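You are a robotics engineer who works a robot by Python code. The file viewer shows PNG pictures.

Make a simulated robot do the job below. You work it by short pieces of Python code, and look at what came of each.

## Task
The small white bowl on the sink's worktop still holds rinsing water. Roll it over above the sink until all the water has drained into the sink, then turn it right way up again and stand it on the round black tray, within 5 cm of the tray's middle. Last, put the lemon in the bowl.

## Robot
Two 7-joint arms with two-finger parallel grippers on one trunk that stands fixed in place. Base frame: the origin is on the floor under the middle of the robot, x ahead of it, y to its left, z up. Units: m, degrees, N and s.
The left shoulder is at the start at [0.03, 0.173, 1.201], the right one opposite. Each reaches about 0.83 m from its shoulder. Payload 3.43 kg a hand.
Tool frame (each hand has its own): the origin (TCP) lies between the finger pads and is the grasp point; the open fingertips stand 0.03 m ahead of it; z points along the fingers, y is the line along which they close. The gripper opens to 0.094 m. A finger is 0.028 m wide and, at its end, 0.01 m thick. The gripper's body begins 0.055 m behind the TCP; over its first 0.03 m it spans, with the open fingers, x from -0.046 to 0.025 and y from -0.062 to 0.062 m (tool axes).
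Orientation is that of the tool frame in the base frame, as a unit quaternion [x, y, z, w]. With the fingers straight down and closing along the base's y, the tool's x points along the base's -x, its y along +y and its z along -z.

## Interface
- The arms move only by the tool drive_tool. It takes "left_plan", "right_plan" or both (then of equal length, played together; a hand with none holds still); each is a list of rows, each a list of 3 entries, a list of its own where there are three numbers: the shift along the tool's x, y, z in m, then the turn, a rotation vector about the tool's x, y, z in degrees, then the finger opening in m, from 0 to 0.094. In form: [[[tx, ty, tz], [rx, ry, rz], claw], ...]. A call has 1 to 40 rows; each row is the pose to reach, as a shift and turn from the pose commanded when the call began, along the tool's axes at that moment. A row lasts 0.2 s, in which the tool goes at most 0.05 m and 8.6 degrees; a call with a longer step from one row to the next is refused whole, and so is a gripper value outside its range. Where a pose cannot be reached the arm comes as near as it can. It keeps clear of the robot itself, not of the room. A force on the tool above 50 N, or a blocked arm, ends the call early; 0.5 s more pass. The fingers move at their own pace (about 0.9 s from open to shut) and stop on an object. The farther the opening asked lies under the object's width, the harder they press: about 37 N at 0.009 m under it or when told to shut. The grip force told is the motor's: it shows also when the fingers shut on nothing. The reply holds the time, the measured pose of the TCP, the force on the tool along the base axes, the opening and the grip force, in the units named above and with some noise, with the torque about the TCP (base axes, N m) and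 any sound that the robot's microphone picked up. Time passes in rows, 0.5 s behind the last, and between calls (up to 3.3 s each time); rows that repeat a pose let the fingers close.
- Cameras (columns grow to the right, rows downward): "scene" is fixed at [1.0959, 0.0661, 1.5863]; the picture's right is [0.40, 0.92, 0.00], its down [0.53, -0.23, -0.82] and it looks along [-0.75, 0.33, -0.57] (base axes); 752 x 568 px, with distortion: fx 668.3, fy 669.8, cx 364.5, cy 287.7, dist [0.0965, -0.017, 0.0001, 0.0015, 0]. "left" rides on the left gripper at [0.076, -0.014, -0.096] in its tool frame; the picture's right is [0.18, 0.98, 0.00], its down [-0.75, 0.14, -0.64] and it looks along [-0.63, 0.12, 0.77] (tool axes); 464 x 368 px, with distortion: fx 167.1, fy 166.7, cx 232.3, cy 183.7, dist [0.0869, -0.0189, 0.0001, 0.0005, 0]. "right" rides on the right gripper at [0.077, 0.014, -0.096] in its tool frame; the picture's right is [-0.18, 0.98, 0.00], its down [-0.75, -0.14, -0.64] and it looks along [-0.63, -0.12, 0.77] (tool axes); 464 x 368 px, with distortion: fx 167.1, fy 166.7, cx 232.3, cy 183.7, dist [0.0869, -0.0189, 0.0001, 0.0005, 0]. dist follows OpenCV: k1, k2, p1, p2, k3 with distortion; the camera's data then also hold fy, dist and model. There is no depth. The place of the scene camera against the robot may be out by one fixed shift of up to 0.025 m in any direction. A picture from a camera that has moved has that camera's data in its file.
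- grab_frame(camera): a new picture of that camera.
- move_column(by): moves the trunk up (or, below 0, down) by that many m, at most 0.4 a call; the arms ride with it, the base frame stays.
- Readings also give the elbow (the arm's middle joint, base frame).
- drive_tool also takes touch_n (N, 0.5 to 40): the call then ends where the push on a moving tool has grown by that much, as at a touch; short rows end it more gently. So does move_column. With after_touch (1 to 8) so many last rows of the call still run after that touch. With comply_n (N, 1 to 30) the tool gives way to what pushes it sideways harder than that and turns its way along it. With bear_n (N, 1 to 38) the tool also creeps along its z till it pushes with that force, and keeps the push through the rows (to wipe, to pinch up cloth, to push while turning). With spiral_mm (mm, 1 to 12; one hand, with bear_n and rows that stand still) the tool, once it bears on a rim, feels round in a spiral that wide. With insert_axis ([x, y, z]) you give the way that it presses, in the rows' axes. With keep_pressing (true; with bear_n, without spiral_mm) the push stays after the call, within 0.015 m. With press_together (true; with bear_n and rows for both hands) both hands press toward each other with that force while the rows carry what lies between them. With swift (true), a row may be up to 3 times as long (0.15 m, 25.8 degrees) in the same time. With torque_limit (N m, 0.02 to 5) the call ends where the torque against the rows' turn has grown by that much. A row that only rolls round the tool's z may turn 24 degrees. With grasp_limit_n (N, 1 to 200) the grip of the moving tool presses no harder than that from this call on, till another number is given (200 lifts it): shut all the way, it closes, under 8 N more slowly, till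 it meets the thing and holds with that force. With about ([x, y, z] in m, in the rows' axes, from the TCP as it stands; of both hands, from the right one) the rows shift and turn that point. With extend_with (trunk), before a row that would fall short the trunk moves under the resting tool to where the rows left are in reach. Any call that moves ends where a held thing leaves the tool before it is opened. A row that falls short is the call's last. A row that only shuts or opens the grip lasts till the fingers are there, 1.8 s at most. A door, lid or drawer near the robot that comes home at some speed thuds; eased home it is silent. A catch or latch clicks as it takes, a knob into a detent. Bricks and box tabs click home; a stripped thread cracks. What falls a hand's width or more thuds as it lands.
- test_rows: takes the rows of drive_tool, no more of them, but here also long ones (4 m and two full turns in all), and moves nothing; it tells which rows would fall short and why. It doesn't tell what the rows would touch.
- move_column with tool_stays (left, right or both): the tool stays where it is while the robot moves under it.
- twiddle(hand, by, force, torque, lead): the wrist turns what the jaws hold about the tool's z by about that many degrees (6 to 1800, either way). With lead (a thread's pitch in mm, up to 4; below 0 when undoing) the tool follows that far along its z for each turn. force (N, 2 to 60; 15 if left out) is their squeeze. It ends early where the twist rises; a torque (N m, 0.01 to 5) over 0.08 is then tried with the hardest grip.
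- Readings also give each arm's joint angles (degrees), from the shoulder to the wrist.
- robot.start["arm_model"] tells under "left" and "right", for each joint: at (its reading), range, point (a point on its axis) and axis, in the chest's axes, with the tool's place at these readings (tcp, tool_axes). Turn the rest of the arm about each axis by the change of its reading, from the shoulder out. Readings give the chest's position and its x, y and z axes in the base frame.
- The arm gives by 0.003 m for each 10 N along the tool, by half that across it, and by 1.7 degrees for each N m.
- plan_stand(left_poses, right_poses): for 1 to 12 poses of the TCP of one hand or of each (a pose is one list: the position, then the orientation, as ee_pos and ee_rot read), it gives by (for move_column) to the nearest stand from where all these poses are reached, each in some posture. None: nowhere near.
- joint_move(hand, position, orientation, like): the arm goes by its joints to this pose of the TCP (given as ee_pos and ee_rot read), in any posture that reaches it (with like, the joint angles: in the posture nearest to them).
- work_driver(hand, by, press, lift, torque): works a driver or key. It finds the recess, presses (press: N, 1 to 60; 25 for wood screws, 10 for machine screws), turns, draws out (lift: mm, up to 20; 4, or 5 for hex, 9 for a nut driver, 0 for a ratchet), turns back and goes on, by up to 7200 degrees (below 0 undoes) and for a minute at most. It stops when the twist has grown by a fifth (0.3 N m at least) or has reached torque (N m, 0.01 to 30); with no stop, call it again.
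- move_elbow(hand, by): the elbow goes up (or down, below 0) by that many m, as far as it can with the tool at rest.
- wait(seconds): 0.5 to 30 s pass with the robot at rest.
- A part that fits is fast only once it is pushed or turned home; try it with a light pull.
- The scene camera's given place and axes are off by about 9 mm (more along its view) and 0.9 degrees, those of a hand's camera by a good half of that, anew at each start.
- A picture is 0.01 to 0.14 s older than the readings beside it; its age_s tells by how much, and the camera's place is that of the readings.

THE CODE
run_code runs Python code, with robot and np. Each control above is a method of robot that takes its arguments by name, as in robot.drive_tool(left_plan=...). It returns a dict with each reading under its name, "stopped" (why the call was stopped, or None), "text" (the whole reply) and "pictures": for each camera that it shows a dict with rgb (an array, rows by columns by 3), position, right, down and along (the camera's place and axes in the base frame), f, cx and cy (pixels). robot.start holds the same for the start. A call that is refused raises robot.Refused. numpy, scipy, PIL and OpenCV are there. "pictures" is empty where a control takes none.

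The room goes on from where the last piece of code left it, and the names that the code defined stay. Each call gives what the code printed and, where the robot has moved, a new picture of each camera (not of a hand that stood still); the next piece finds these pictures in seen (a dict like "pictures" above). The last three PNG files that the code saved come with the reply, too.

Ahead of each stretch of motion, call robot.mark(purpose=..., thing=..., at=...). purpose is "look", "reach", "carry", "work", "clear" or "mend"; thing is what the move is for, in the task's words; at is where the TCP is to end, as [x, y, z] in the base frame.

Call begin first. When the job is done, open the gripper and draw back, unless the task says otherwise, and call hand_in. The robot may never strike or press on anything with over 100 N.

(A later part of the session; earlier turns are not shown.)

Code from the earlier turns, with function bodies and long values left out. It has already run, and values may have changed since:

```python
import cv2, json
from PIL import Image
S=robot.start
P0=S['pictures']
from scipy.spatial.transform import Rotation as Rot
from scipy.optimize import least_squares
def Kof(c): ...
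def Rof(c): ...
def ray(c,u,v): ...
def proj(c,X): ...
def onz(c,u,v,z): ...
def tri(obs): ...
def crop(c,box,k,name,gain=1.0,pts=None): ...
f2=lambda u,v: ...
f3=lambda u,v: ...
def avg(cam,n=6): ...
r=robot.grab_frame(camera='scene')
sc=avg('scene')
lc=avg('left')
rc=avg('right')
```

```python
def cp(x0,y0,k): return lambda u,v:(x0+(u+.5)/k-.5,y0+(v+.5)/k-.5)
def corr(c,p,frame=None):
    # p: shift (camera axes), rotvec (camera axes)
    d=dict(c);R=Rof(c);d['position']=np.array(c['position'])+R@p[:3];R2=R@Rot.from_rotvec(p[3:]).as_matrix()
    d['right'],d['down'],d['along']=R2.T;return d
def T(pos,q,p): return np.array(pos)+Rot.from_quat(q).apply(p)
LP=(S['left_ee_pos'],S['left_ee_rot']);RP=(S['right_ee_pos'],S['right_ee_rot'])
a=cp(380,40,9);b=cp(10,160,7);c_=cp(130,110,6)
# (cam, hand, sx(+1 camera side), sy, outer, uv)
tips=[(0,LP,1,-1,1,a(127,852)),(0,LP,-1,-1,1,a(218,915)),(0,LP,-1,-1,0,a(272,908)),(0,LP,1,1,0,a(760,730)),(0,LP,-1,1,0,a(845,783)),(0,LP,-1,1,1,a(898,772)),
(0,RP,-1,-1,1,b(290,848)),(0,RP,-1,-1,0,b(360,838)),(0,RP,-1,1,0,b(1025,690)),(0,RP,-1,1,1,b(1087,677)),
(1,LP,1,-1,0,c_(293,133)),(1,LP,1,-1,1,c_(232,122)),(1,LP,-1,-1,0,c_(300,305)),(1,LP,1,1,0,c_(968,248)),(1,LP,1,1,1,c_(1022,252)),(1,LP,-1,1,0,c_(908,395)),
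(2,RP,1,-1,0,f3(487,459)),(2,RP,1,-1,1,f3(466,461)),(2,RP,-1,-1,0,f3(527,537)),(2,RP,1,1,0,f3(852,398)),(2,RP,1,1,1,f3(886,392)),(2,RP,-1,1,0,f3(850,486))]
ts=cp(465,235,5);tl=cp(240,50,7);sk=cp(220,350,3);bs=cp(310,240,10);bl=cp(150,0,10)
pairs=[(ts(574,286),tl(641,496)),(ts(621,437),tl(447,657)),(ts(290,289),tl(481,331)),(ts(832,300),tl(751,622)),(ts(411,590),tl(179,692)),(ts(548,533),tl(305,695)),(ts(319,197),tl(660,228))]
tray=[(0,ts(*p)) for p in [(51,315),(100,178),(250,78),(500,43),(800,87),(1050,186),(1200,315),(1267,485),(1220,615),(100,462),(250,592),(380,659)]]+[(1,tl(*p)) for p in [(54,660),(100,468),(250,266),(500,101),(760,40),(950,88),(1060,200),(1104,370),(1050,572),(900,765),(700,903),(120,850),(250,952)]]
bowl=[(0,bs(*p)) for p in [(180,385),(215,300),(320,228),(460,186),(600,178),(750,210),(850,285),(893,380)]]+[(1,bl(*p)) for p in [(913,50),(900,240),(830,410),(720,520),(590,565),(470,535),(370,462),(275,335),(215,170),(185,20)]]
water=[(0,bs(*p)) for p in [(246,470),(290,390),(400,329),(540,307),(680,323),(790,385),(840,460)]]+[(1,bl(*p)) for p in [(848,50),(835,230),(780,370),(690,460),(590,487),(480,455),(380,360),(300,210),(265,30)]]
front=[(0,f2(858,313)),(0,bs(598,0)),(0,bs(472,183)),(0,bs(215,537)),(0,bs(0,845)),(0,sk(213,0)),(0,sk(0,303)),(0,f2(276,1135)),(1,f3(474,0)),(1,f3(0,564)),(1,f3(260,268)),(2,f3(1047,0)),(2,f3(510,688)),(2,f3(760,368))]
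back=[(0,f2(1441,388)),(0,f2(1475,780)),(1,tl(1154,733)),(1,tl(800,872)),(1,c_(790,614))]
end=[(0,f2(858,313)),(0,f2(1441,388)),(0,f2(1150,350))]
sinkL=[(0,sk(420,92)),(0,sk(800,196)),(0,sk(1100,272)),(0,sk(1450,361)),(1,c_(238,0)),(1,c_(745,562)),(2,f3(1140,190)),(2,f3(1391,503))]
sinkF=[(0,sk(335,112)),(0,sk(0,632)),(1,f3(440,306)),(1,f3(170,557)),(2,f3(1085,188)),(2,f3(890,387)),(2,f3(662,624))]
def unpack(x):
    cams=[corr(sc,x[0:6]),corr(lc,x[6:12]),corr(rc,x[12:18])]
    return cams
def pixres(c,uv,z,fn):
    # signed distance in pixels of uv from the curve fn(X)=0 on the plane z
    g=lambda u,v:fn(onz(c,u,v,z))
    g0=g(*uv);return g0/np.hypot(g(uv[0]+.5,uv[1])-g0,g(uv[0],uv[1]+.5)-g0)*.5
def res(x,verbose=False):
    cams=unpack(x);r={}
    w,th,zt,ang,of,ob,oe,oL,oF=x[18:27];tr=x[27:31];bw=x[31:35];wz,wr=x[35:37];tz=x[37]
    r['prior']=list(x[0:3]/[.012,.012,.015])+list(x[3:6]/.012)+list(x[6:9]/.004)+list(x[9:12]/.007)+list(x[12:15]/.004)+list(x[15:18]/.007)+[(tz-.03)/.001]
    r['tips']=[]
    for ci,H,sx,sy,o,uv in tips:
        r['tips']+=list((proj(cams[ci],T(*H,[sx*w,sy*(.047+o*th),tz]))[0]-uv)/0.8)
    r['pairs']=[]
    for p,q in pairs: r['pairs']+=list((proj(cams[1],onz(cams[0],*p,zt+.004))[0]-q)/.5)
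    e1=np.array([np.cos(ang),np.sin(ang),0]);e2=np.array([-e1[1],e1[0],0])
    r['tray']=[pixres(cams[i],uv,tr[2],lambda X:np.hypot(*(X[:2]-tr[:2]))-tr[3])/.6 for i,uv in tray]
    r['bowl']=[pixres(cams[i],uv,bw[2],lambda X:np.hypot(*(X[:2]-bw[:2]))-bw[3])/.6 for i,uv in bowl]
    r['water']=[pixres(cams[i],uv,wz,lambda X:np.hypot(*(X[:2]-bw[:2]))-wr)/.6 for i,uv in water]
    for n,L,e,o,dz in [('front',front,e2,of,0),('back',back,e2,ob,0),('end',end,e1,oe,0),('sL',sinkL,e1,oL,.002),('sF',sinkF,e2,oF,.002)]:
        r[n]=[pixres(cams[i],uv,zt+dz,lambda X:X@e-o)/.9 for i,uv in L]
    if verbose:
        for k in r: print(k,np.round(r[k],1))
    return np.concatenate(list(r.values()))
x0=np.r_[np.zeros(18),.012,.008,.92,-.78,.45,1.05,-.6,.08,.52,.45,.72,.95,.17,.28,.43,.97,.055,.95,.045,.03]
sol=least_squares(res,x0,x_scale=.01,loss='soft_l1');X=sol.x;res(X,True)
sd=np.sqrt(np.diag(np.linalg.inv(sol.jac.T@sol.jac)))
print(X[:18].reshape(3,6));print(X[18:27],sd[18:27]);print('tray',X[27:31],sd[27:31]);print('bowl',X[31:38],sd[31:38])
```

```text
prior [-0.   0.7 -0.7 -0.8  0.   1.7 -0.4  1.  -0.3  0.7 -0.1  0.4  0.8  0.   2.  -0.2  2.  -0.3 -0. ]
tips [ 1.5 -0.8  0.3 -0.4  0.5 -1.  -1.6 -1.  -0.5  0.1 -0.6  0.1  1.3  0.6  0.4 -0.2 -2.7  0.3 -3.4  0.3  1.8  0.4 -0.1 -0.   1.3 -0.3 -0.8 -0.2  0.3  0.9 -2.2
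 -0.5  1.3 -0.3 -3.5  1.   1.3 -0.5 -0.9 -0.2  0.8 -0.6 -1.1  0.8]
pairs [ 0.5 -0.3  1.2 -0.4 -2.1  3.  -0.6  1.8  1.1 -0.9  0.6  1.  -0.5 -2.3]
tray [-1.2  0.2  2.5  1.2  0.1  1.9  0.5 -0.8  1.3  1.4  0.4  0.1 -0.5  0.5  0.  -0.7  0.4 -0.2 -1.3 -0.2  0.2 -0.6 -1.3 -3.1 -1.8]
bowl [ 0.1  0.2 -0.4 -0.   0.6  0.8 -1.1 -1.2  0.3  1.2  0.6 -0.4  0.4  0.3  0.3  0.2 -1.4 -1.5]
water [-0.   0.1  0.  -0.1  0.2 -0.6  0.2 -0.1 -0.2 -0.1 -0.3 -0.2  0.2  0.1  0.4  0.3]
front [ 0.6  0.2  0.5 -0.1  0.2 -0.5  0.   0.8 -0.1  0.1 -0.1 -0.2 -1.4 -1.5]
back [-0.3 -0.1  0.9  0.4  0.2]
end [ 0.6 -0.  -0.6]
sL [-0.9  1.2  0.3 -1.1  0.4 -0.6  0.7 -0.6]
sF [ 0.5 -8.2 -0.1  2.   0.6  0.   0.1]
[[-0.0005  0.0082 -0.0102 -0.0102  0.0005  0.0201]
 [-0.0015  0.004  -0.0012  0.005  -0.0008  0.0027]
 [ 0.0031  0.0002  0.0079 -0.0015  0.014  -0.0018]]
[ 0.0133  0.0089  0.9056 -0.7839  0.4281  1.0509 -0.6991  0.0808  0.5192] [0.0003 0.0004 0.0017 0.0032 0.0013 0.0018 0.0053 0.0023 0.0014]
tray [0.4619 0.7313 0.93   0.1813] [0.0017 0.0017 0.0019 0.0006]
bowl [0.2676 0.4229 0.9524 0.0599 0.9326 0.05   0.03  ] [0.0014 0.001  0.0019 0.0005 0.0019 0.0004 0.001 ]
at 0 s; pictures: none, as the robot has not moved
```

```python
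CS,CL,CR=unpack(X);zt=X[20];ang=X[21]
e1=np.array([np.cos(ang),np.sin(ang),0]);e2=np.array([-e1[1],e1[0],0]);ez=np.array([0,0,1.])
E=np.array([e1,e2,ez]);toC=lambda p:E@np.array(p);toB=lambda p:E.T@np.array(p)
print('basin scene')
for p in [(480,178),(800,260),(1160,362),(1250,470),(1246,650),(370,212),(250,410),(140,652)]: print(p,toC(onz(CS,*sk(*p),zt)))
print('basin right')
for p in [(1040,308),(1120,298),(1295,485),(1280,532),(1135,612),(712,620),(720,645),(850,475),(655,635)]: print(p,toC(onz(CR,*f3(*p),zt)))
print('basin left')
for p in [(228,565),(240,595),(445,377),(161,568),(695,595)]: print(p,toC(onz(CL,*f3(*p),zt)))
print('drain',[toC(onz(CL,*c_(290,385),z)) for z in (.72,.75)])
def onpl(c,uv,n,o):
    O,d=ray(c,*uv);return O+d*(o-O@n)/(d@n)
for o in (.28,.31,.34,.37):
    print(o,'spout',toC(onpl(CS,sk(835,400),e1,o)),'top',toC(onpl(CS,sk(1200,70),e1,o)),'R',toC(onpl(CR,f3(1205,815),e1,o)),toC(onpl(CR,f3(1362,1060),e1,o)))
lm=cp(430,160,14)
print('lemon',onz(CS,*lm(487,438),zt+.027),onz(CS,*lm(333,485),zt+.027), np.linalg.norm(onz(CS,*lm(487,438),zt+.027)-CS['position']))
print('cam',toC(CS['position']),'bowl',toC(X[31:34]),'tray',toC(X[27:30]),'Lsh',toC([.03,.173,1.2]),'Rsh',toC([.03,-.173,1.2]),'Rhand',toC(RP[0]),'Lhand',toC(LP[0]))
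crop(rc,(340,150,464,368),5,'a.png',1.5)
crop(sc,(310,240,420,330),10,'b.png',1.3)
crop(sc,(0,0,752,568),2,'c.png',1.8)
```

```text
basin scene
(480, 178) [0.1209 0.5994 0.9056]
(800, 260) [0.1184 0.748  0.9056]
(1160, 362) [0.1201 0.897  0.9056]
(1250, 470) [0.1615 0.9327 0.9056]
(1246, 650) [0.2412 0.9341 0.9056]
(370, 212) [0.1578 0.5594 0.9056]
(250, 410) [0.2747 0.5543 0.9056]
(140, 652) [0.3839 0.5617 0.9056]
basin right
(1040, 308) [0.1511 0.5634 0.9056]
(1120, 298) [0.1181 0.6029 0.9056]
(1295, 485) [0.1164 0.8803 0.9056]
(1280, 532) [0.1453 0.9306 0.9056]
(1135, 612) [0.2751 0.9373 0.9056]
(712, 620) [0.5515 0.5653 0.9056]
(720, 645) [0.5824 0.5997 0.9056]
(850, 475) [0.3221 0.5542 0.9056]
(655, 635) [0.6112 0.5244 0.9056]
basin left
(228, 565) [0.5477 0.5647 0.9056]
(240, 595) [0.5869 0.5966 0.9056]
(445, 377) [0.1614 0.5579 0.9056]
(161, 568) [0.6105 0.5263 0.9056]
(695, 595) [0.1354 0.915  0.9056]
drain [array([0.3564, 0.7871, 0.72  ]), array([0.334 , 0.7758, 0.75  ])]
0.28 spout [0.28   0.7851 1.0198] top [0.28   0.8684 1.1977] R [0.28   0.6471 1.1888] [0.28   0.6166 1.2732]
0.31 spout [0.31   0.7876 1.0566] top [0.31   0.8655 1.2229] R [0.31   0.7851 1.1438] [0.31   0.7425 1.2616]
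0.34 spout [0.34   0.7902 1.0933] top [0.34   0.8627 1.2481] R [0.34   0.923  1.0987] [0.34   0.8683 1.2499]
0.37 spout [0.37   0.7928 1.1301] top [0.37   0.8599 1.2733] R [0.37   1.061  1.0537] [0.37   0.9942 1.2383]
lemon [0.0436 0.7519 0.9326] [0.0464 0.7241 0.9326] 1.4270629679241473
cam [0.7418 0.8249 1.5854] bowl [-0.1091  0.4884  0.9524] tray [-0.1893  0.844   0.93  ] Lsh [-0.1009  0.1437  1.2   ] Rsh [ 0.1434 -0.1013  1.2   ] Rhand [0.2671 0.3364 1.2123] Lhand [-0.0847  0.6075  1.264 ]
at 0 s; pictures: a.png, b.png, c.png
```

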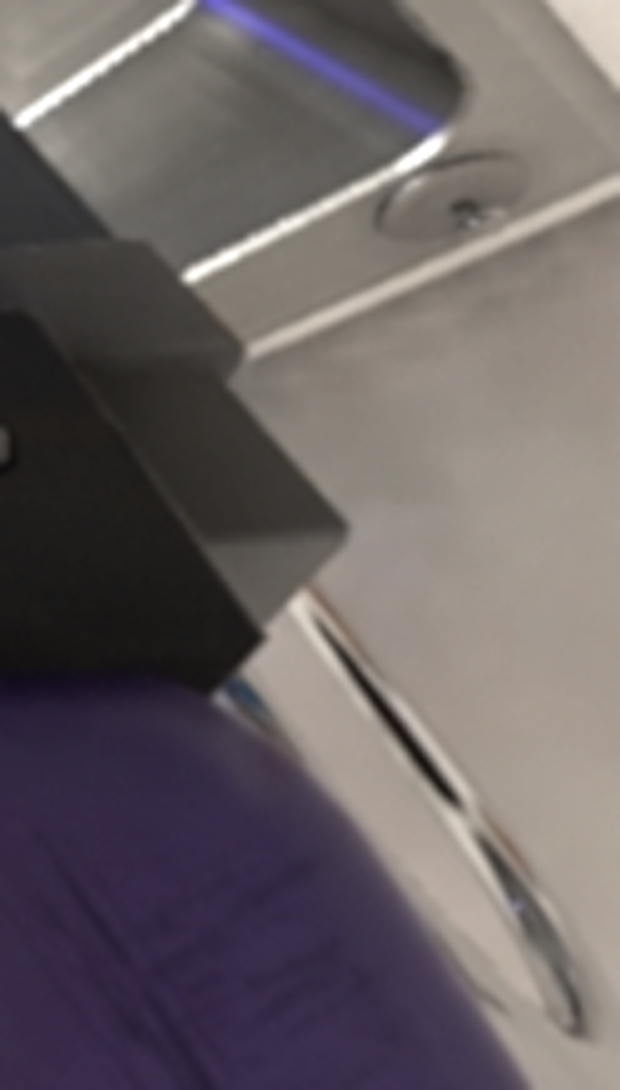

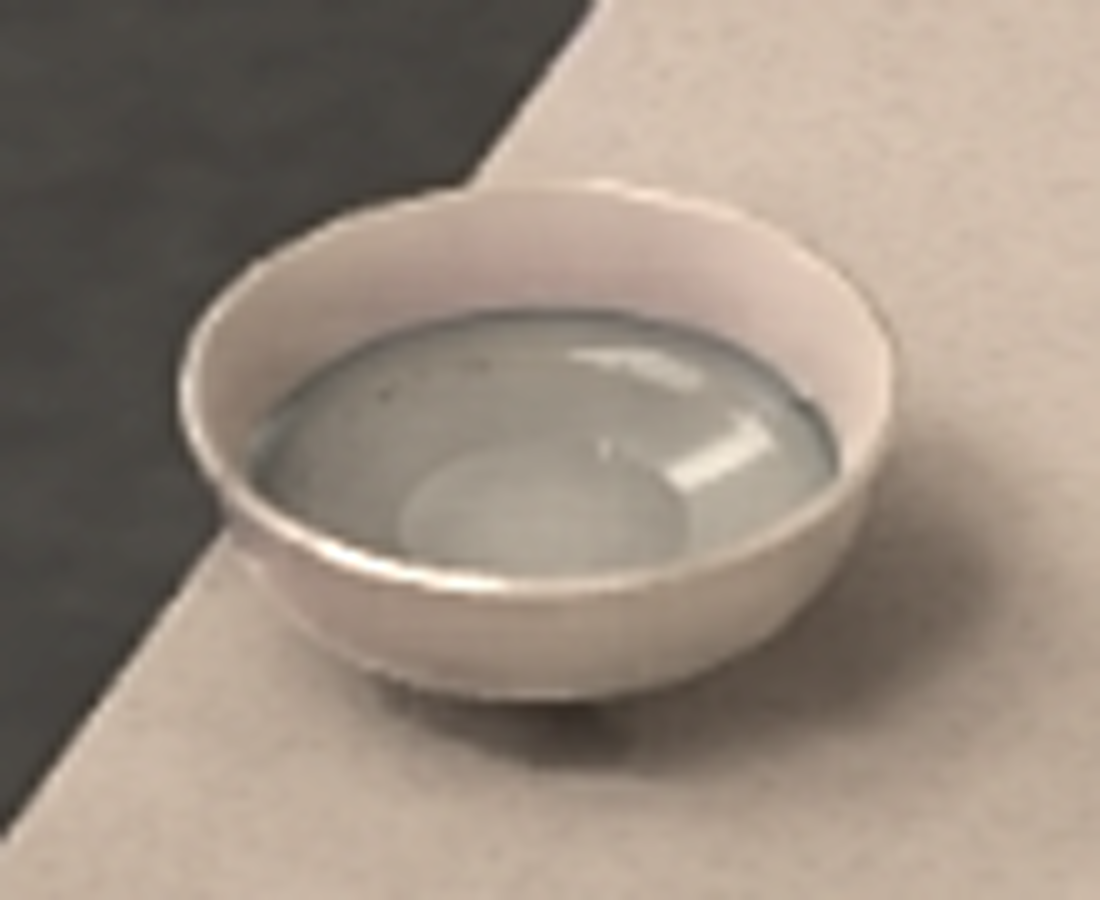

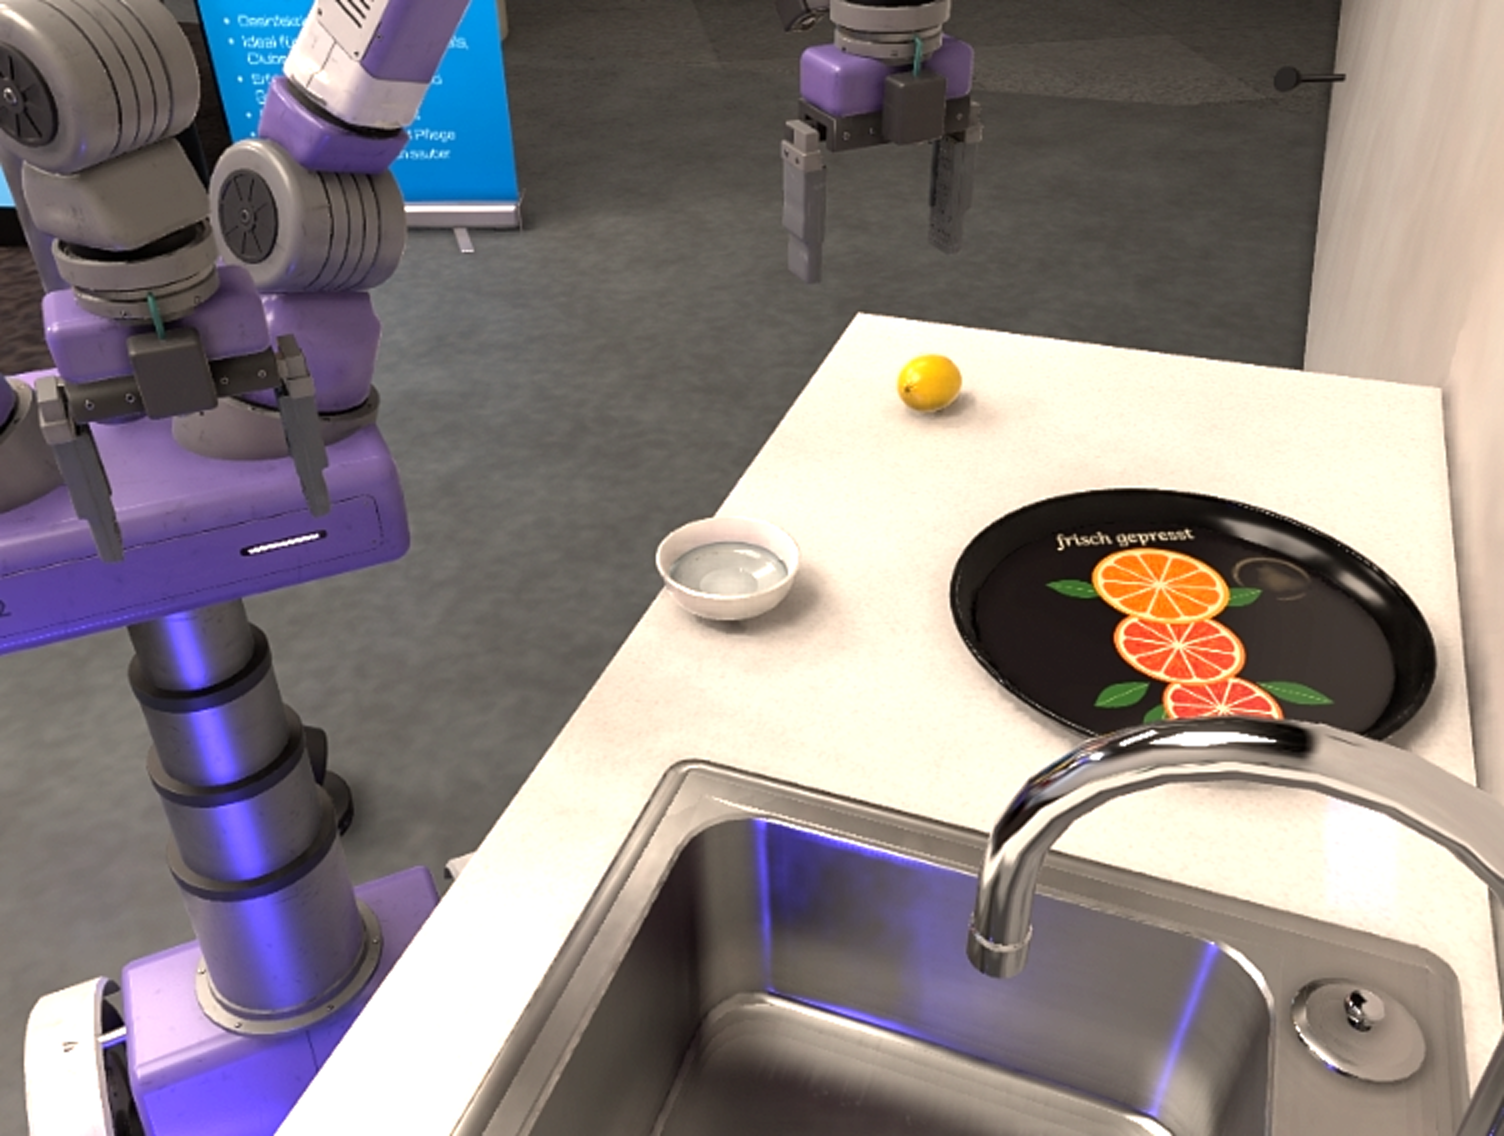

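```python
BC=X[31:34].copy();BR=X[34]
sil=[(205,468),(222,512),(243,558),(290,620),(360,668),(450,695),(540,703),(650,692),(740,657),(800,607),(850,541),(875,482)]
for d in np.arange(0,.05,.004):
    rr=[np.hypot(*(onz(CS,*bs(*p),BC[2]-d)-BC)[:2]) for p in sil]
    print(round(d,3),np.round(min(rr[:6]),4),np.round(min(rr[6:]),4),np.argmin(rr[:6]),6+np.argmin(rr[6:]))
AM=S['arm_model']
def fk(q,side='left',chest=None):
    m=AM[side];ch=np.array(S['chest position'] if chest is None else chest)
    R=np.eye(3);t=np.zeros(3);pts=[];axs=[]
    for i in range(7):
        p=R@np.array(m['point'][i])+t;ax=R@np.array(m['axis'][i]);ax/=np.linalg.norm(ax)
        pts.append(p+ch);axs.append(ax)
        Q=Rot.from_rotvec(ax*np.radians(q[i]-m['at'][i])).as_matrix()
        R=Q@R;t=Q@(t-p)+p
    R0=Rot.from_matrix(np.array(m['tool_axes']).T).as_matrix()
    return R@np.array(m['tcp'])+t+ch,R@R0,np.array(pts),np.array(axs)
LIM=np.array(AM['left']['range'])
def ik(q,p,R,it=30,k0=0.0):
    q=np.array(q,float)
    for _ in range(it):
        P,Rm,pts,axs=fk(q)
        e=np.r_[p-P,.3*Rot.from_matrix(R@Rm.T).as_rotvec()]
        J=np.vstack([np.cross(axs,P-pts).T,.3*axs.T])
        Ji=J.T@np.linalg.inv(J@J.T+1e-4*np.eye(6))
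        s=(q-LIM.mean(1))/(np.diff(LIM)[:,0]/2)
        dq=Ji@e+(np.eye(7)-Ji@J)@(-k0*s**5)
        q=np.clip(q+np.degrees(dq),LIM[:,0]+1,LIM[:,1]-1)
    return q,np.linalg.norm(e)
print(fk(S['left_joint angles'])[:3])
```

```text
0.0 0.0602 0.0629 0 11
0.004 0.0585 0.0605 0 11
0.008 0.0573 0.0586 0 11
0.012 0.0566 0.0572 0 11
0.016 0.0552 0.0563 1 11
0.02 0.0544 0.0548 1 10
0.024 0.0528 0.0533 2 10
0.028 0.0511 0.0507 3 9
0.032 0.0475 0.0474 5 6
0.036 0.0426 0.0422 5 6
0.04 0.0379 0.037 5 6
0.044 0.0333 0.0318 5 6
0.048 0.0288 0.0266 5 6
(array([0.3693, 0.4896, 1.2646]), array([[-1.    ,  0.001 ,  0.0024],
       [ 0.001 ,  1.    ,  0.0005],
       [-0.0024,  0.0005, -1.    ]]), array([[0.0306, 0.1198, 1.0538],
       [0.0306, 0.174 , 1.2023],
       [0.0481, 0.2149, 1.2882],
       [0.1181, 0.3253, 1.4755],
       [0.1975, 0.3852, 1.4966],
       [0.3688, 0.4895, 1.4696],
       [0.369 , 0.4895, 1.3996]]))
at 0 s; pictures: none, as the robot has not moved
```

```python
from scipy.spatial.transform import Slerp
from scipy.interpolate import PchipInterpolator, CubicSpline
rad=np.radians
hv=lambda az:np.array([np.cos(rad(az)),np.sin(rad(az)),0])
Rz=lambda az:Rot.from_euler('z',az,degrees=True).as_matrix()
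def grasp_in_bowl(tilt=17,rg=.057,ov=.021):
    # bowl frame: origin rim centre, x from grip to centre, z up
    a=np.array([1.,0,0]);z=np.sin(rad(tilt))*a-np.cos(rad(tilt))*ez;y=np.cos(rad(tilt))*a+np.sin(rad(tilt))*ez
    return -rg*a-(.03-ov)*z,np.array([np.cross(y,z),y,z]).T
gp,gR=grasp_in_bowl()
def tool_of(c,Rb): return c+Rb@gp,Rb@gR
def segd(p,a,b):
    t=np.clip((p-a)@(b-a)/((b-a)@(b-a)),0,1);return np.linalg.norm(p-a-t*(b-a))
tap=[toB(p) for p in [(.345,.79,1.09),(.345,.79,1.19),(.345,.83,1.25),(.345,.88,1.26),(.345,.94,1.24),(.345,.98,1.17),(.345,.98,.9)]]
_,_,rp,_=fk(S['right_joint angles'],'right');rt=np.array(RP[0])
rcaps=[(rp[1],rp[3],.06),(rp[3],rp[5],.06),(rp[5],rt+[0,0,.1],.06),(rt+[0,.06,.08],rt+[0,.05,-.03],.02)]
def spheres(q):
    P,R,pts,_=fk(q);s=[('fore',pts[4]+(pts[5]-pts[4])*t,.055) for t in (0,.33,.66)]+[('wrist',pts[5],.062),('elb',pts[3],.07)]
    for n,p,r in [('cam',[.085,-.014,-.105],.03),('body',[0,.045,-.085],.04),('body',[0,-.045,-.085],.04),('body',[-.02,0,-.08],.04),('fl',[0,0,-.14],.045),('tip',[0,0,.015],.02)]: s.append((n,P+R@p,r))
    return s
def clear(q):
    s=spheres(q)
    top=min([(round(p[2]-r-zt,3),n) for n,p,r in s if p@e2>.428-r]+[(9,'')])
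    tp=min((round(min(segd(p,tap[i],tap[i+1]) for i in range(6))-r-.015,3),n) for n,p,r in s)
    ra=min((round(min(segd(p,a,b)-rr for a,b,rr in rcaps)-r,3),n) for n,p,r in s)
    return ' top %.3f %s tap %.3f %s right %.3f %s'%(*top,*tp,*ra)
def line(q,p1,R1,n=12):
    p0,R0,_,_=fk(q);sl=Slerp([0,1],Rot.from_matrix([R0,R1]))
    for t in np.linspace(0,1,n)[1:]: q,e=ik(q,p0+(p1-p0)*t,sl(t).as_matrix(),it=8)
    return q,e
def rollR(az,gam,rho): return Rz(az)@Rot.from_rotvec(-rad(rho)*np.array([np.cos(rad(gam)),0,-np.sin(rad(gam))])).as_matrix()
def lip(c,Rb):
    n=Rb[:,2];d=-(ez-n*n[2]);return c+.06*d/(np.linalg.norm(d)+1e-9)
for azg,azs,gam in [(46,14,17),(46,25,17),(46,14,10)]:
    q=np.array(S['left_joint angles'])
    q,e=line(q,*tool_of(BC,Rz(azg)));print('grasp',q.round(),round(e,4),clear(q))
    for rho in range(0,181,20):
        c=toB([.25,.68,np.interp(rho,[0,60,90,130,180],[1.0,1.0,1.02,1.09,1.10])]);Rb=rollR(azs,gam,rho)
        q,e=line(q,*tool_of(c,Rb),n=12 if rho==0 else 4)
        print(rho,round(np.degrees(np.arccos(Rb[2,2]))),q.round(),round(e,4),clear(q),toC(lip(c,Rb)).round(3))
```

```text
grasp [  42.   17.   -6.  146. -152.   22.   57.] 0.0451  top 0.031 tip tap 0.500 body right 0.261 wrist
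0 0 [ 17.  48.  11.  80. -46.  39. -57.] 0.0  top 0.069 tip tap 0.131 body right 0.113 fore [0.25 0.68 1.  ]
20 19 [ 31.  48.  24.  81. -33.  34. -65.] 0.0  top 0.070 tip tap 0.139 body right 0.164 fore [0.2   0.707 0.98 ]
40 38 [ 46.  53.  39.  82. -21.  31. -74.] 0.0  top 0.073 tip tap 0.152 body right 0.188 body [0.207 0.7   0.963]
60 57 [ 58.  63.  53.  82. -12.  29. -81.] 0.0  top 0.065 cam tap 0.168 body right 0.196 body [0.22  0.692 0.95 ]
80 76 [ 67.  73.  65.  83.  -4.  28. -86.] 0.0  top 0.047 cam tap 0.169 tip right 0.196 body [0.236 0.684 0.955]
100 94 [ 73.  85.  76.  85.   2.  27. -88.] 0.0  top 0.048 cam tap 0.159 tip right 0.188 body [0.254 0.679 0.978]
120 112 [ 76.  98.  86.  90.   8.  22. -91.] 0.0  top 0.071 cam tap 0.154 tip right 0.174 body [0.272 0.678 1.017]
140 128 [ 75. 114.  97.  93.  12.  18. -95.] 0.0  top 0.011 elb tap 0.153 tip right 0.163 body [0.287 0.685 1.045]
160 141 [  71.  117.  104.   95.   38.   18. -121.] 0.0878  top 0.005 elb tap 0.152 tip right 0.152 cam [0.291 0.702 1.058]
180 146 [  68.  117.   89.   95.   86.   45. -150.] 0.0181  top 0.002 elb tap 0.152 tip right 0.130 cam [0.276 0.723 1.066]
grasp [  42.   17.   -6.  146. -152.   22.   57.] 0.0451  top 0.031 tip tap 0.500 body right 0.261 wrist
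0 0 [ 12.  49.   7.  79. -47.  41. -43.] 0.0  top 0.069 tip tap 0.130 body right 0.092 fore [0.25 0.68 1.  ]
20 19 [ 25.  47.  17.  84. -36.  29. -47.] 0.0  top 0.070 tip tap 0.141 body right 0.139 fore [0.196 0.697 0.98 ]
40 38 [ 42.  50.  33.  88. -26.  19. -56.] 0.0  top 0.073 tip tap 0.157 body right 0.170 body [0.204 0.691 0.963]
60 57 [ 58.  60.  51.  91. -21.  13. -64.] 0.0  top 0.065 cam tap 0.174 tip right 0.177 body [0.218 0.686 0.95 ]
80 76 [ 70.  75.  68.  93. -19.  10. -70.] 0.0  top 0.047 cam tap 0.164 tip right 0.176 body [0.235 0.682 0.955]
100 94 [ 76.  92.  81.  95. -18.   8. -74.] 0.0  top 0.048 cam tap 0.154 tip right 0.167 body [0.254 0.68  0.978]
120 112 [ 77. 109.  93.  98. -18.   6. -77.] 0.0  top 0.032 elb tap 0.150 tip right 0.152 body [0.272 0.683 1.017]
140 128 [ 72. 117. 107. 100. -14.   5. -87.] 0.0873  top 0.006 elb tap 0.147 tip right 0.145 body [0.285 0.692 1.045]
160 141 [  60.  117.  121.  107.    4.    7. -118.] 0.3111  top 0.022 elb tap 0.228 body right 0.085 body [0.286 0.709 1.058]
180 146 [  63.  117.   91.   93.   90.   53. -164.] 0.0642  top 0.008 elb tap 0.151 tip right 0.128 body [0.267 0.727 1.066]
grasp [  42.   17.   -6.  146. -152.   22.   57.] 0.0451  top 0.031 tip tap 0.500 body right 0.261 wrist
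0 0 [ 17.  48.  11.  80. -46.  39. -57.] 0.0  top 0.069 tip tap 0.131 body right 0.113 fore [0.25 0.68 1.  ]
20 20 [ 33.  49.  26.  80. -32.  34. -69.] 0.0  top 0.070 tip tap 0.139 body right 0.170 fore [0.201 0.708 0.98 ]
40 39 [ 48.  55.  42.  80. -20.  34. -81.] 0.0  top 0.072 tip tap 0.152 body right 0.197 body [0.209 0.701 0.962]
60 59 [ 60.  66.  56.  77. -11.  36. -90.] 0.0  top 0.055 cam tap 0.168 body right 0.211 body [0.222 0.693 0.949]
80 79 [ 67.  78.  66.  76.  -3.  39. -96.] 0.0  top 0.031 cam tap 0.174 tip right 0.216 body [0.239 0.685 0.955]
100 98 [ 71.  89.  76.  75.   4.  42. -99.] 0.0  top 0.026 cam tap 0.165 tip right 0.211 body [0.258 0.677 0.978]
120 117 [  72.   99.   84.   78.   12.   42. -101.] 0.0  top 0.043 cam tap 0.160 tip right 0.197 body [0.276 0.673 1.019]
140 135 [  71.  112.   93.   80.   19.   41. -105.] 0.0  top 0.015 wrist tap 0.159 tip right 0.184 body [0.293 0.676 1.05 ]
160 152 [  68.  117.   94.   79.   38.   46. -117.] 0.0233  top -0.002 fore tap 0.158 tip right 0.175 body [0.301 0.692 1.068]
180 160 [  62.  117.   88.   79.   66.   60. -130.] 0.0166  top -0.011 wrist tap 0.159 tip right 0.159 cam [0.279 0.728 1.079]
at 0 s; pictures: none, as the robot has not moved
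```

```python
def rollR(az,axaz,gam,rho): return Rot.from_rotvec(-rad(rho)*(np.cos(rad(gam))*hv(axaz)-np.sin(rad(gam))*ez)).as_matrix()@Rz(az)
def rows_from(p0,R0,poses):
    return [[[float(v) for v in R0.T@(p-p0)],[float(v) for v in Rot.from_matrix(R0.T@R).as_rotvec(degrees=True)],float(w)] for p,R,w in poses]
p0=np.array(LP[0]);R0=Rot.from_quat(LP[1]).as_matrix()
for azg,azs,axaz,gam in [(90,58,14,17),(90,58,0,17),(90,70,10,17),(100,70,0,20)]:
    print('----',azg,azs,axaz,gam)
    q=np.array(S['left_joint angles']);poses=[(*tool_of(BC,Rz(azg)),.04)]
    q,e=line(q,*tool_of(BC,Rz(azg)));print('grasp',q.round(),round(e,4),clear(q))
    for rho in range(0,161,20):
        c=toB([.24,.68,np.interp(rho,[0,60,90,130,180],[1.0,1.0,1.02,1.09,1.10])]);Rb=rollR(azs,axaz,gam,rho)
        q,e=line(q,*tool_of(c,Rb),n=12 if rho==0 else 4);poses.append((*tool_of(c,Rb),0))
        print(rho,round(np.degrees(np.arccos(Rb[2,2]))),q.round(),round(e,4),clear(q),toC(lip(c,Rb)).round(3),toC(fk(q)[2][3]).round(2))
    r=robot.test_rows(left_plan=rows_from(p0,R0,poses));print({k:v for k,v in r.items() if k!='pictures'})
```

```text
---- 90 58 14 17
grasp [  14.   25.  -18.  141. -100.   25.   68.] 0.0  top 0.021 tip tap 0.458 wrist right 0.178 wrist
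0 0 [  8.  57.   8.  67. -51.  56.  -8.] 0.0  top 0.069 tip tap 0.123 body right 0.063 fore [0.24 0.68 1.  ] [0.04 0.41 1.33]
20 19 [ 19.  54.  18.  67. -39.  50. -13.] 0.0  top 0.082 tip tap 0.126 body right 0.115 fore [0.19  0.707 0.98 ] [-0.    0.43  1.33]
40 38 [ 31.  53.  30.  68. -26.  46. -20.] 0.0  top 0.096 tip tap 0.132 body right 0.170 body [0.197 0.7   0.963] [-0.05  0.45  1.32]
60 57 [ 44.  57.  42.  69. -14.  44. -28.] 0.0  top 0.109 tip tap 0.139 body right 0.189 body [0.21  0.692 0.95 ] [-0.1   0.46  1.28]
80 76 [ 55.  63.  54.  69.  -3.  44. -33.] 0.0  top 0.127 body tap 0.141 tip right 0.208 body [0.226 0.684 0.955] [-0.14  0.46  1.24]
100 94 [ 63.  70.  65.  71.   6.  43. -37.] 0.0  top 0.121 body tap 0.138 tip right 0.213 cam [0.244 0.679 0.978] [-0.18  0.46  1.2 ]
120 112 [ 70.  79.  75.  76.  15.  40. -40.] 0.0  top 0.125 body tap 0.140 tip right 0.202 cam [0.262 0.678 1.017] [-0.2   0.45  1.15]
140 128 [ 73.  92.  85.  80.  23.  36. -45.] 0.0  top 0.092 wrist tap 0.145 tip right 0.190 cam [0.277 0.685 1.045] [-0.21  0.43  1.09]
160 141 [ 74. 108.  94.  83.  29.  33. -52.] 0.0  top 0.037 elb tap 0.151 tip right 0.178 cam [0.281 0.702 1.058] [-0.18  0.39  1.01]
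{'stopped': None, 'text': 'every row is in reach', 'every row is in reach': ''}
---- 90 58 0 17
grasp [  14.   25.  -18.  141. -100.   25.   68.] 0.0  top 0.021 tip tap 0.458 wrist right 0.178 wrist
0 0 [  8.  57.   8.  67. -51.  56.  -8.] 0.0  top 0.069 tip tap 0.123 body right 0.063 fore [0.24 0.68 1.  ] [0.04 0.41 1.33]
20 19 [ 18.  57.  19.  60. -37.  59. -17.] 0.0  top 0.085 tip tap 0.117 body right 0.117 fore [0.198 0.718 0.98 ] [0.01 0.43 1.32]
40 38 [ 27.  60.  29.  51. -23.  65. -24.] 0.0  top 0.101 tip tap 0.115 body right 0.166 elb [0.203 0.71  0.963] [-0.02  0.45  1.29]
60 57 [ 34.  66.  38.  41. -12.  72. -28.] 0.0  top 0.114 tip tap 0.115 body right 0.190 elb [0.213 0.699 0.95 ] [-0.04  0.46  1.25]
80 76 [ 38.  73.  45.  29.  -1.  81. -27.] 0.0  top 0.131 body tap 0.127 body right 0.199 elb [0.227 0.688 0.955] [-0.05  0.46  1.21]
100 94 [ 40.  79.  52.  20.   8.  88. -22.] 0.0  top 0.125 body tap 0.128 tip right 0.202 elb [0.244 0.678 0.978] [-0.05  0.46  1.18]
120 112 [ 48.  80.  60.  31.  19.  81. -18.] 0.0  top 0.127 body tap 0.128 tip right 0.242 elb [0.261 0.673 1.017] [-0.09  0.47  1.16]
140 128 [ 56.  84.  68.  43.  29.  73. -19.] 0.0  top 0.092 wrist tap 0.132 tip right 0.252 cam [0.277 0.676 1.045] [-0.12  0.46  1.14]
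160 141 [ 62.  92.  75.  54.  39.  65. -23.] 0.0  top 0.038 wrist tap 0.137 tip right 0.244 cam [0.285 0.691 1.058] [-0.14  0.45  1.09]
{'stopped': None, 'text': 'every row is in reach', 'every row is in reach': ''}
---- 90 70 10 17
grasp [  14.   25.  -18.  141. -100.   25.   68.] 0.0  top 0.021 tip tap 0.458 wrist right 0.178 wrist
0 0 [  6.  62.   7.  57. -49.  63.   0.] 0.0  top 0.069 tip tap 0.117 body right 0.052 fore [0.24 0.68 1.  ] [0.07 0.4  1.31]
20 19 [ 15.  59.  17.  55. -36.  60.  -6.] 0.0  top 0.085 tip tap 0.115 body right 0.108 fore [0.192 0.71  0.98 ] [0.02 0.42 1.31]
40 38 [ 26.  59.  27.  54. -24.  60. -11.] 0.0  top 0.101 tip tap 0.109 body right 0.163 elb [0.199 0.703 0.963] [-0.02  0.44  1.3 ]
60 57 [ 36.  62.  37.  52. -11.  60. -17.] 0.0  top 0.115 tip tap 0.116 body right 0.202 cam [0.211 0.694 0.95 ] [-0.06  0.46  1.27]
80 76 [ 45.  66.  47.  50.  -0.  62. -20.] 0.0  top 0.131 body tap 0.128 tip right 0.219 cam [0.226 0.685 0.955] [-0.09  0.47  1.24]
100 94 [ 53.  71.  56.  51.  10.  62. -22.] 0.0  top 0.125 body tap 0.126 tip right 0.229 cam [0.244 0.679 0.978] [-0.12  0.47  1.21]
120 112 [ 59.  75.  65.  56.  21.  60. -23.] 0.0  top 0.127 body tap 0.129 tip right 0.231 cam [0.262 0.677 1.017] [-0.15  0.46  1.18]
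140 128 [ 65.  84.  73.  62.  31.  55. -27.] 0.0  top 0.092 wrist tap 0.135 tip right 0.227 cam [0.277 0.682 1.045] [-0.17  0.45  1.13]
160 141 [ 68.  96.  81.  68.  39.  52. -33.] 0.0  top 0.036 wrist tap 0.142 tip right 0.220 cam [0.282 0.699 1.058] [-0.17  0.43  1.07]
{'stopped': None, 'text': 'every row is in reach', 'every row is in reach': ''}
---- 100 70 0 20
grasp [ 11.  27. -19. 137. -86.  25.  65.] 0.0  top 0.021 tip tap 0.437 wrist right 0.167 wrist
0 0 [  6.  62.   8.  57. -49.  63.   0.] 0.0  top 0.069 tip tap 0.117 body right 0.053 fore [0.24 0.68 1.  ] [0.06 0.4  1.31]
20 19 [ 14.  62.  18.  48. -36.  68.  -7.] 0.0  top 0.086 tip tap 0.109 body right 0.102 fore [0.198 0.718 0.981] [0.04 0.42 1.29]
40 37 [ 21.  67.  26.  35. -23.  75. -12.] 0.0  top 0.103 tip tap 0.095 body right 0.128 elb [0.202 0.709 0.963] [0.02 0.44 1.26]
60 56 [ 25.  75.  34.  16. -13.  87. -14.] 0.0032  top 0.116 tip tap 0.099 body right 0.132 elb [0.212 0.699 0.95 ] [0.02 0.45 1.21]
80 74 [ 31.  78.  43.  13.  -3.  90. -11.] 0.0147  top 0.136 body tap 0.118 body right 0.157 elb [0.226 0.688 0.956] [-0.    0.45  1.19]
100 92 [46. 72. 52. 41.  7. 77. -7.] 0.0188  top 0.129 body tap 0.144 tip right 0.228 cam [0.242 0.679 0.978] [-0.09  0.47  1.21]
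120 109 [43. 81. 59. 21. 16. 86. -0.] 0.0099  top 0.132 body tap 0.122 tip right 0.214 elb [0.259 0.675 1.016] [-0.06  0.46  1.16]
140 124 [51. 85. 67. 33. 26. 77.  0.] 0.0  top 0.101 wrist tap 0.120 tip right 0.251 elb [0.274 0.679 1.042] [-0.09  0.46  1.14]
160 135 [59. 91. 74. 49. 36. 66. -5.] 0.0  top 0.044 wrist tap 0.127 tip right 0.264 cam [0.281 0.693 1.054] [-0.13  0.45  1.1 ]
{'stopped': None, 'text': 'left hand would fall short: row 6, 7, 8, 9 (row 6: the arm is stretched; short by 0.026 m and 19.0 degrees; another posture of the arm reaches the last pose; with extend_with the robot looks for a place from which the rows are in reach)', 'left hand would fall short': 'row 6, 7, 8, 9 (row 6: the arm is stretched; short by 0.026 m and 19.0 degrees; another posture of the arm reaches the last pose; with extend_with the robot looks for a place from which the rows are in reach)'}
at 0 s; pictures: scene
```

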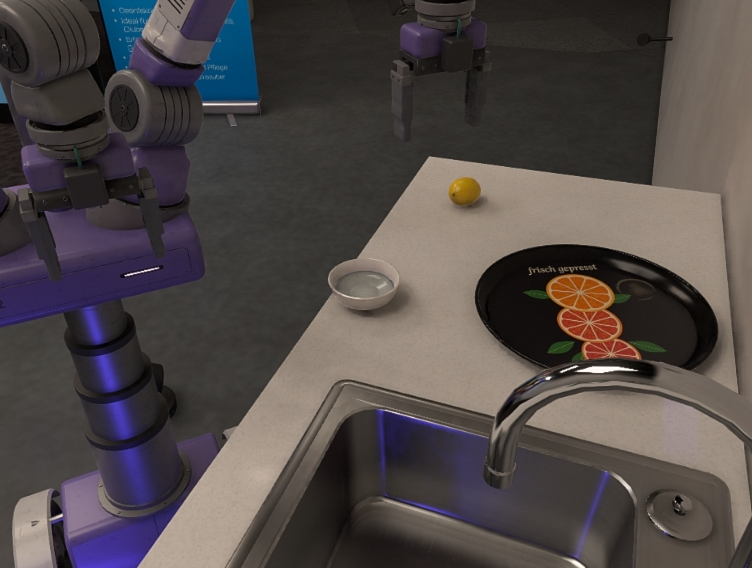

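```python
cmd={'p':np.array(LP[0]),'R':Rot.from_quat([0,1,0,0.001]).as_matrix(),'w':.094}
ease=lambda t:t*t*(3-2*t)
def chk(poses):
    ps=[(cmd['p'],cmd['R'],0)]+list(poses)
    return max(np.linalg.norm(b[0]-a[0]) for a,b in zip(ps,ps[1:])),max(np.degrees(Rot.from_matrix(a[1].T@b[1]).magnitude()) for a,b in zip(ps,ps[1:]))
def test(poses):
    print(len(poses),np.round(chk(poses),3),robot.test_rows(left_plan=rows_from(cmd['p'],cmd['R'],poses))['text'])
last=S;log=[]
def go(poses,**kw):
    global last
    r=robot.drive_tool(left_plan=rows_from(cmd['p'],cmd['R'],poses),**kw);last=r;log.append(r)
    mp=np.array(r['left_ee_pos']);mR=Rot.from_quat(r['left_ee_rot']).as_matrix()
    if r['stopped'] is None: cmd.update(p=np.array(poses[-1][0]),R=poses[-1][1],w=poses[-1][2])
    else: cmd.update(p=mp,R=mR)
    print(r['text']);print('stopped',r['stopped'],'err',mp-poses[-1][0],Rot.from_matrix(mR@poses[-1][1].T).as_rotvec(degrees=True))
    return r
def bez(P,s):
    P=[np.array(p,float) for p in P]
    while len(P)>1: P=[a+(b-a)*s for a,b in zip(P,P[1:])]
    return P[0]
def path(p1,R1,w1,n,via=(),rs=(0,1),ws=(0,1)):
    sl=Slerp([0,1],Rot.from_matrix([cmd['R'],R1]));out=[]
    for i in range(1,n+1):
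        t=i/n;s=ease(t);f=lambda ab:float(ease(np.clip((t-ab[0])/(ab[1]-ab[0]),0,1)))
        out.append((bez([cmd['p'],*via,p1],s),sl(f(rs)).as_matrix(),cmd['w']+(w1-cmd['w'])*f(ws)))
    return out
AZG=95
pg,Rg=tool_of(BC,Rz(AZG));pre=pg-.06*Rg[:,2]
ps=path(pre,Rg,.04,12,via=[pre-.09*Rg[:,2]])
test(ps)
robot.mark(purpose='reach',thing='small white bowl',at=[float(v) for v in pg])
r=go(ps)
```

```text
12 [0.043 2.194] every row is in reach
clock: 2.8
left_ee_pos: [0.2742, 0.3464, 1.0192]
left_ee_rot: [-0.043, 0.988, 0.147, -0.005]
left_ft_force: [0.0, 0.8, 0.6]
left_torque: [0.0, 0.01, 0.01]
left_grip_width: 0.041
left_grip_force: 0.0
left_joint angles: [17.9, 13.5, -4.7, 141.3, -74.0, 34.8, 49.4]
left_elbow: [0.133, 0.3092, 1.4767]
right_ee_pos: [0.4266, 0.0495, 1.2124]
right_ee_rot: [0.0, 1.0, -0.001, -0.001]
right_ft_force: [-0.6, 0.0, 1.0]
right_torque: [0.01, 0.01, -0.01]
right_grip_width: 0.0941
right_grip_force: 0.2
right_joint angles: [-40.9, 34.9, -7.8, 85.4, -12.7, 71.8, 39.3]
right_elbow: [0.1916, -0.1271, 1.4771]
left joints allow a turn about the tool's z of: [220.0, -120.0]
trunk travel left (down, up): [-0.318, 0.092]
chest position: [0.0005, 0.0006, 1.2023]
chest axes: [[1.0, 0.0, 0.0001], [0.0, 1.0, 0.0], [-0.0001, 0.0, 1.0]]
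stopped None err [-0.0001  0.0003  0.0008] [-0.0674 -0.1648 -0.0395]
at 3 s; pictures: scene, left
```

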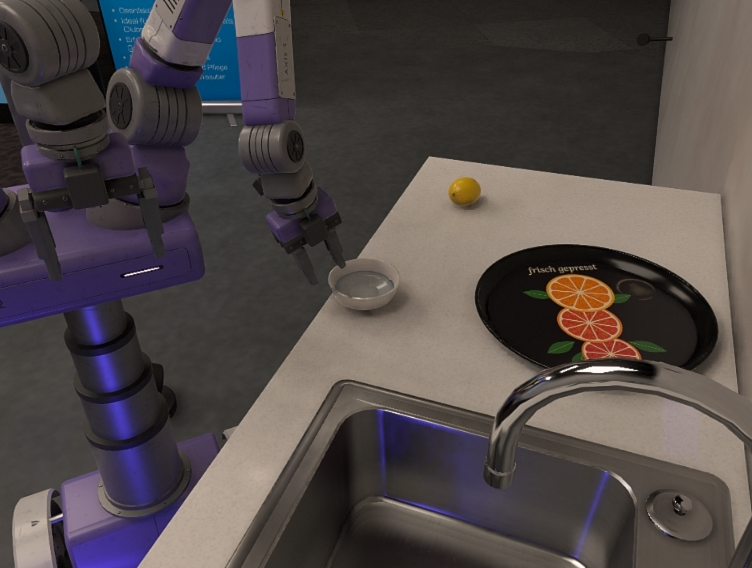

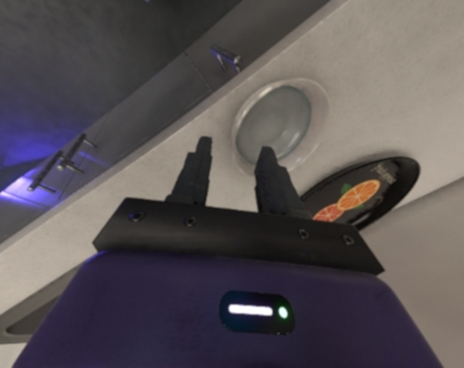

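```python
sc1=avg('scene');lc1=avg('left');LP1=(last['left_ee_pos'],last['left_ee_rot'])
circ=lambda c,r,n=48:np.array([np.array(c)+r*hv(a) for a in np.linspace(0,360,n,endpoint=False)])
cs=corr(sc1,X[:6]);cl=corr(lc1,X[6:12])
tp=[T(*LP1,[sx*.0133,sy*(.0205+o*.009),.03]) for sx in(-1,1) for sy in (-1,1) for o in (0,1)]
pts=np.vstack([circ(BC,BR),circ([*BC[:2],X[35]],X[36]),tp])
crop(cl,(185,60,345,190),8,'a.png',1.4,proj(cl,pts))
crop(cs,(285,220,415,325),9,'b.png',1.4,proj(cs,pts))
crop(cl,(280,130,440,250),7,'c.png',1.4,proj(cl,circ(X[27:30],X[30])))
```

```text
at 3 s; pictures: a.png, b.png, c.png
```

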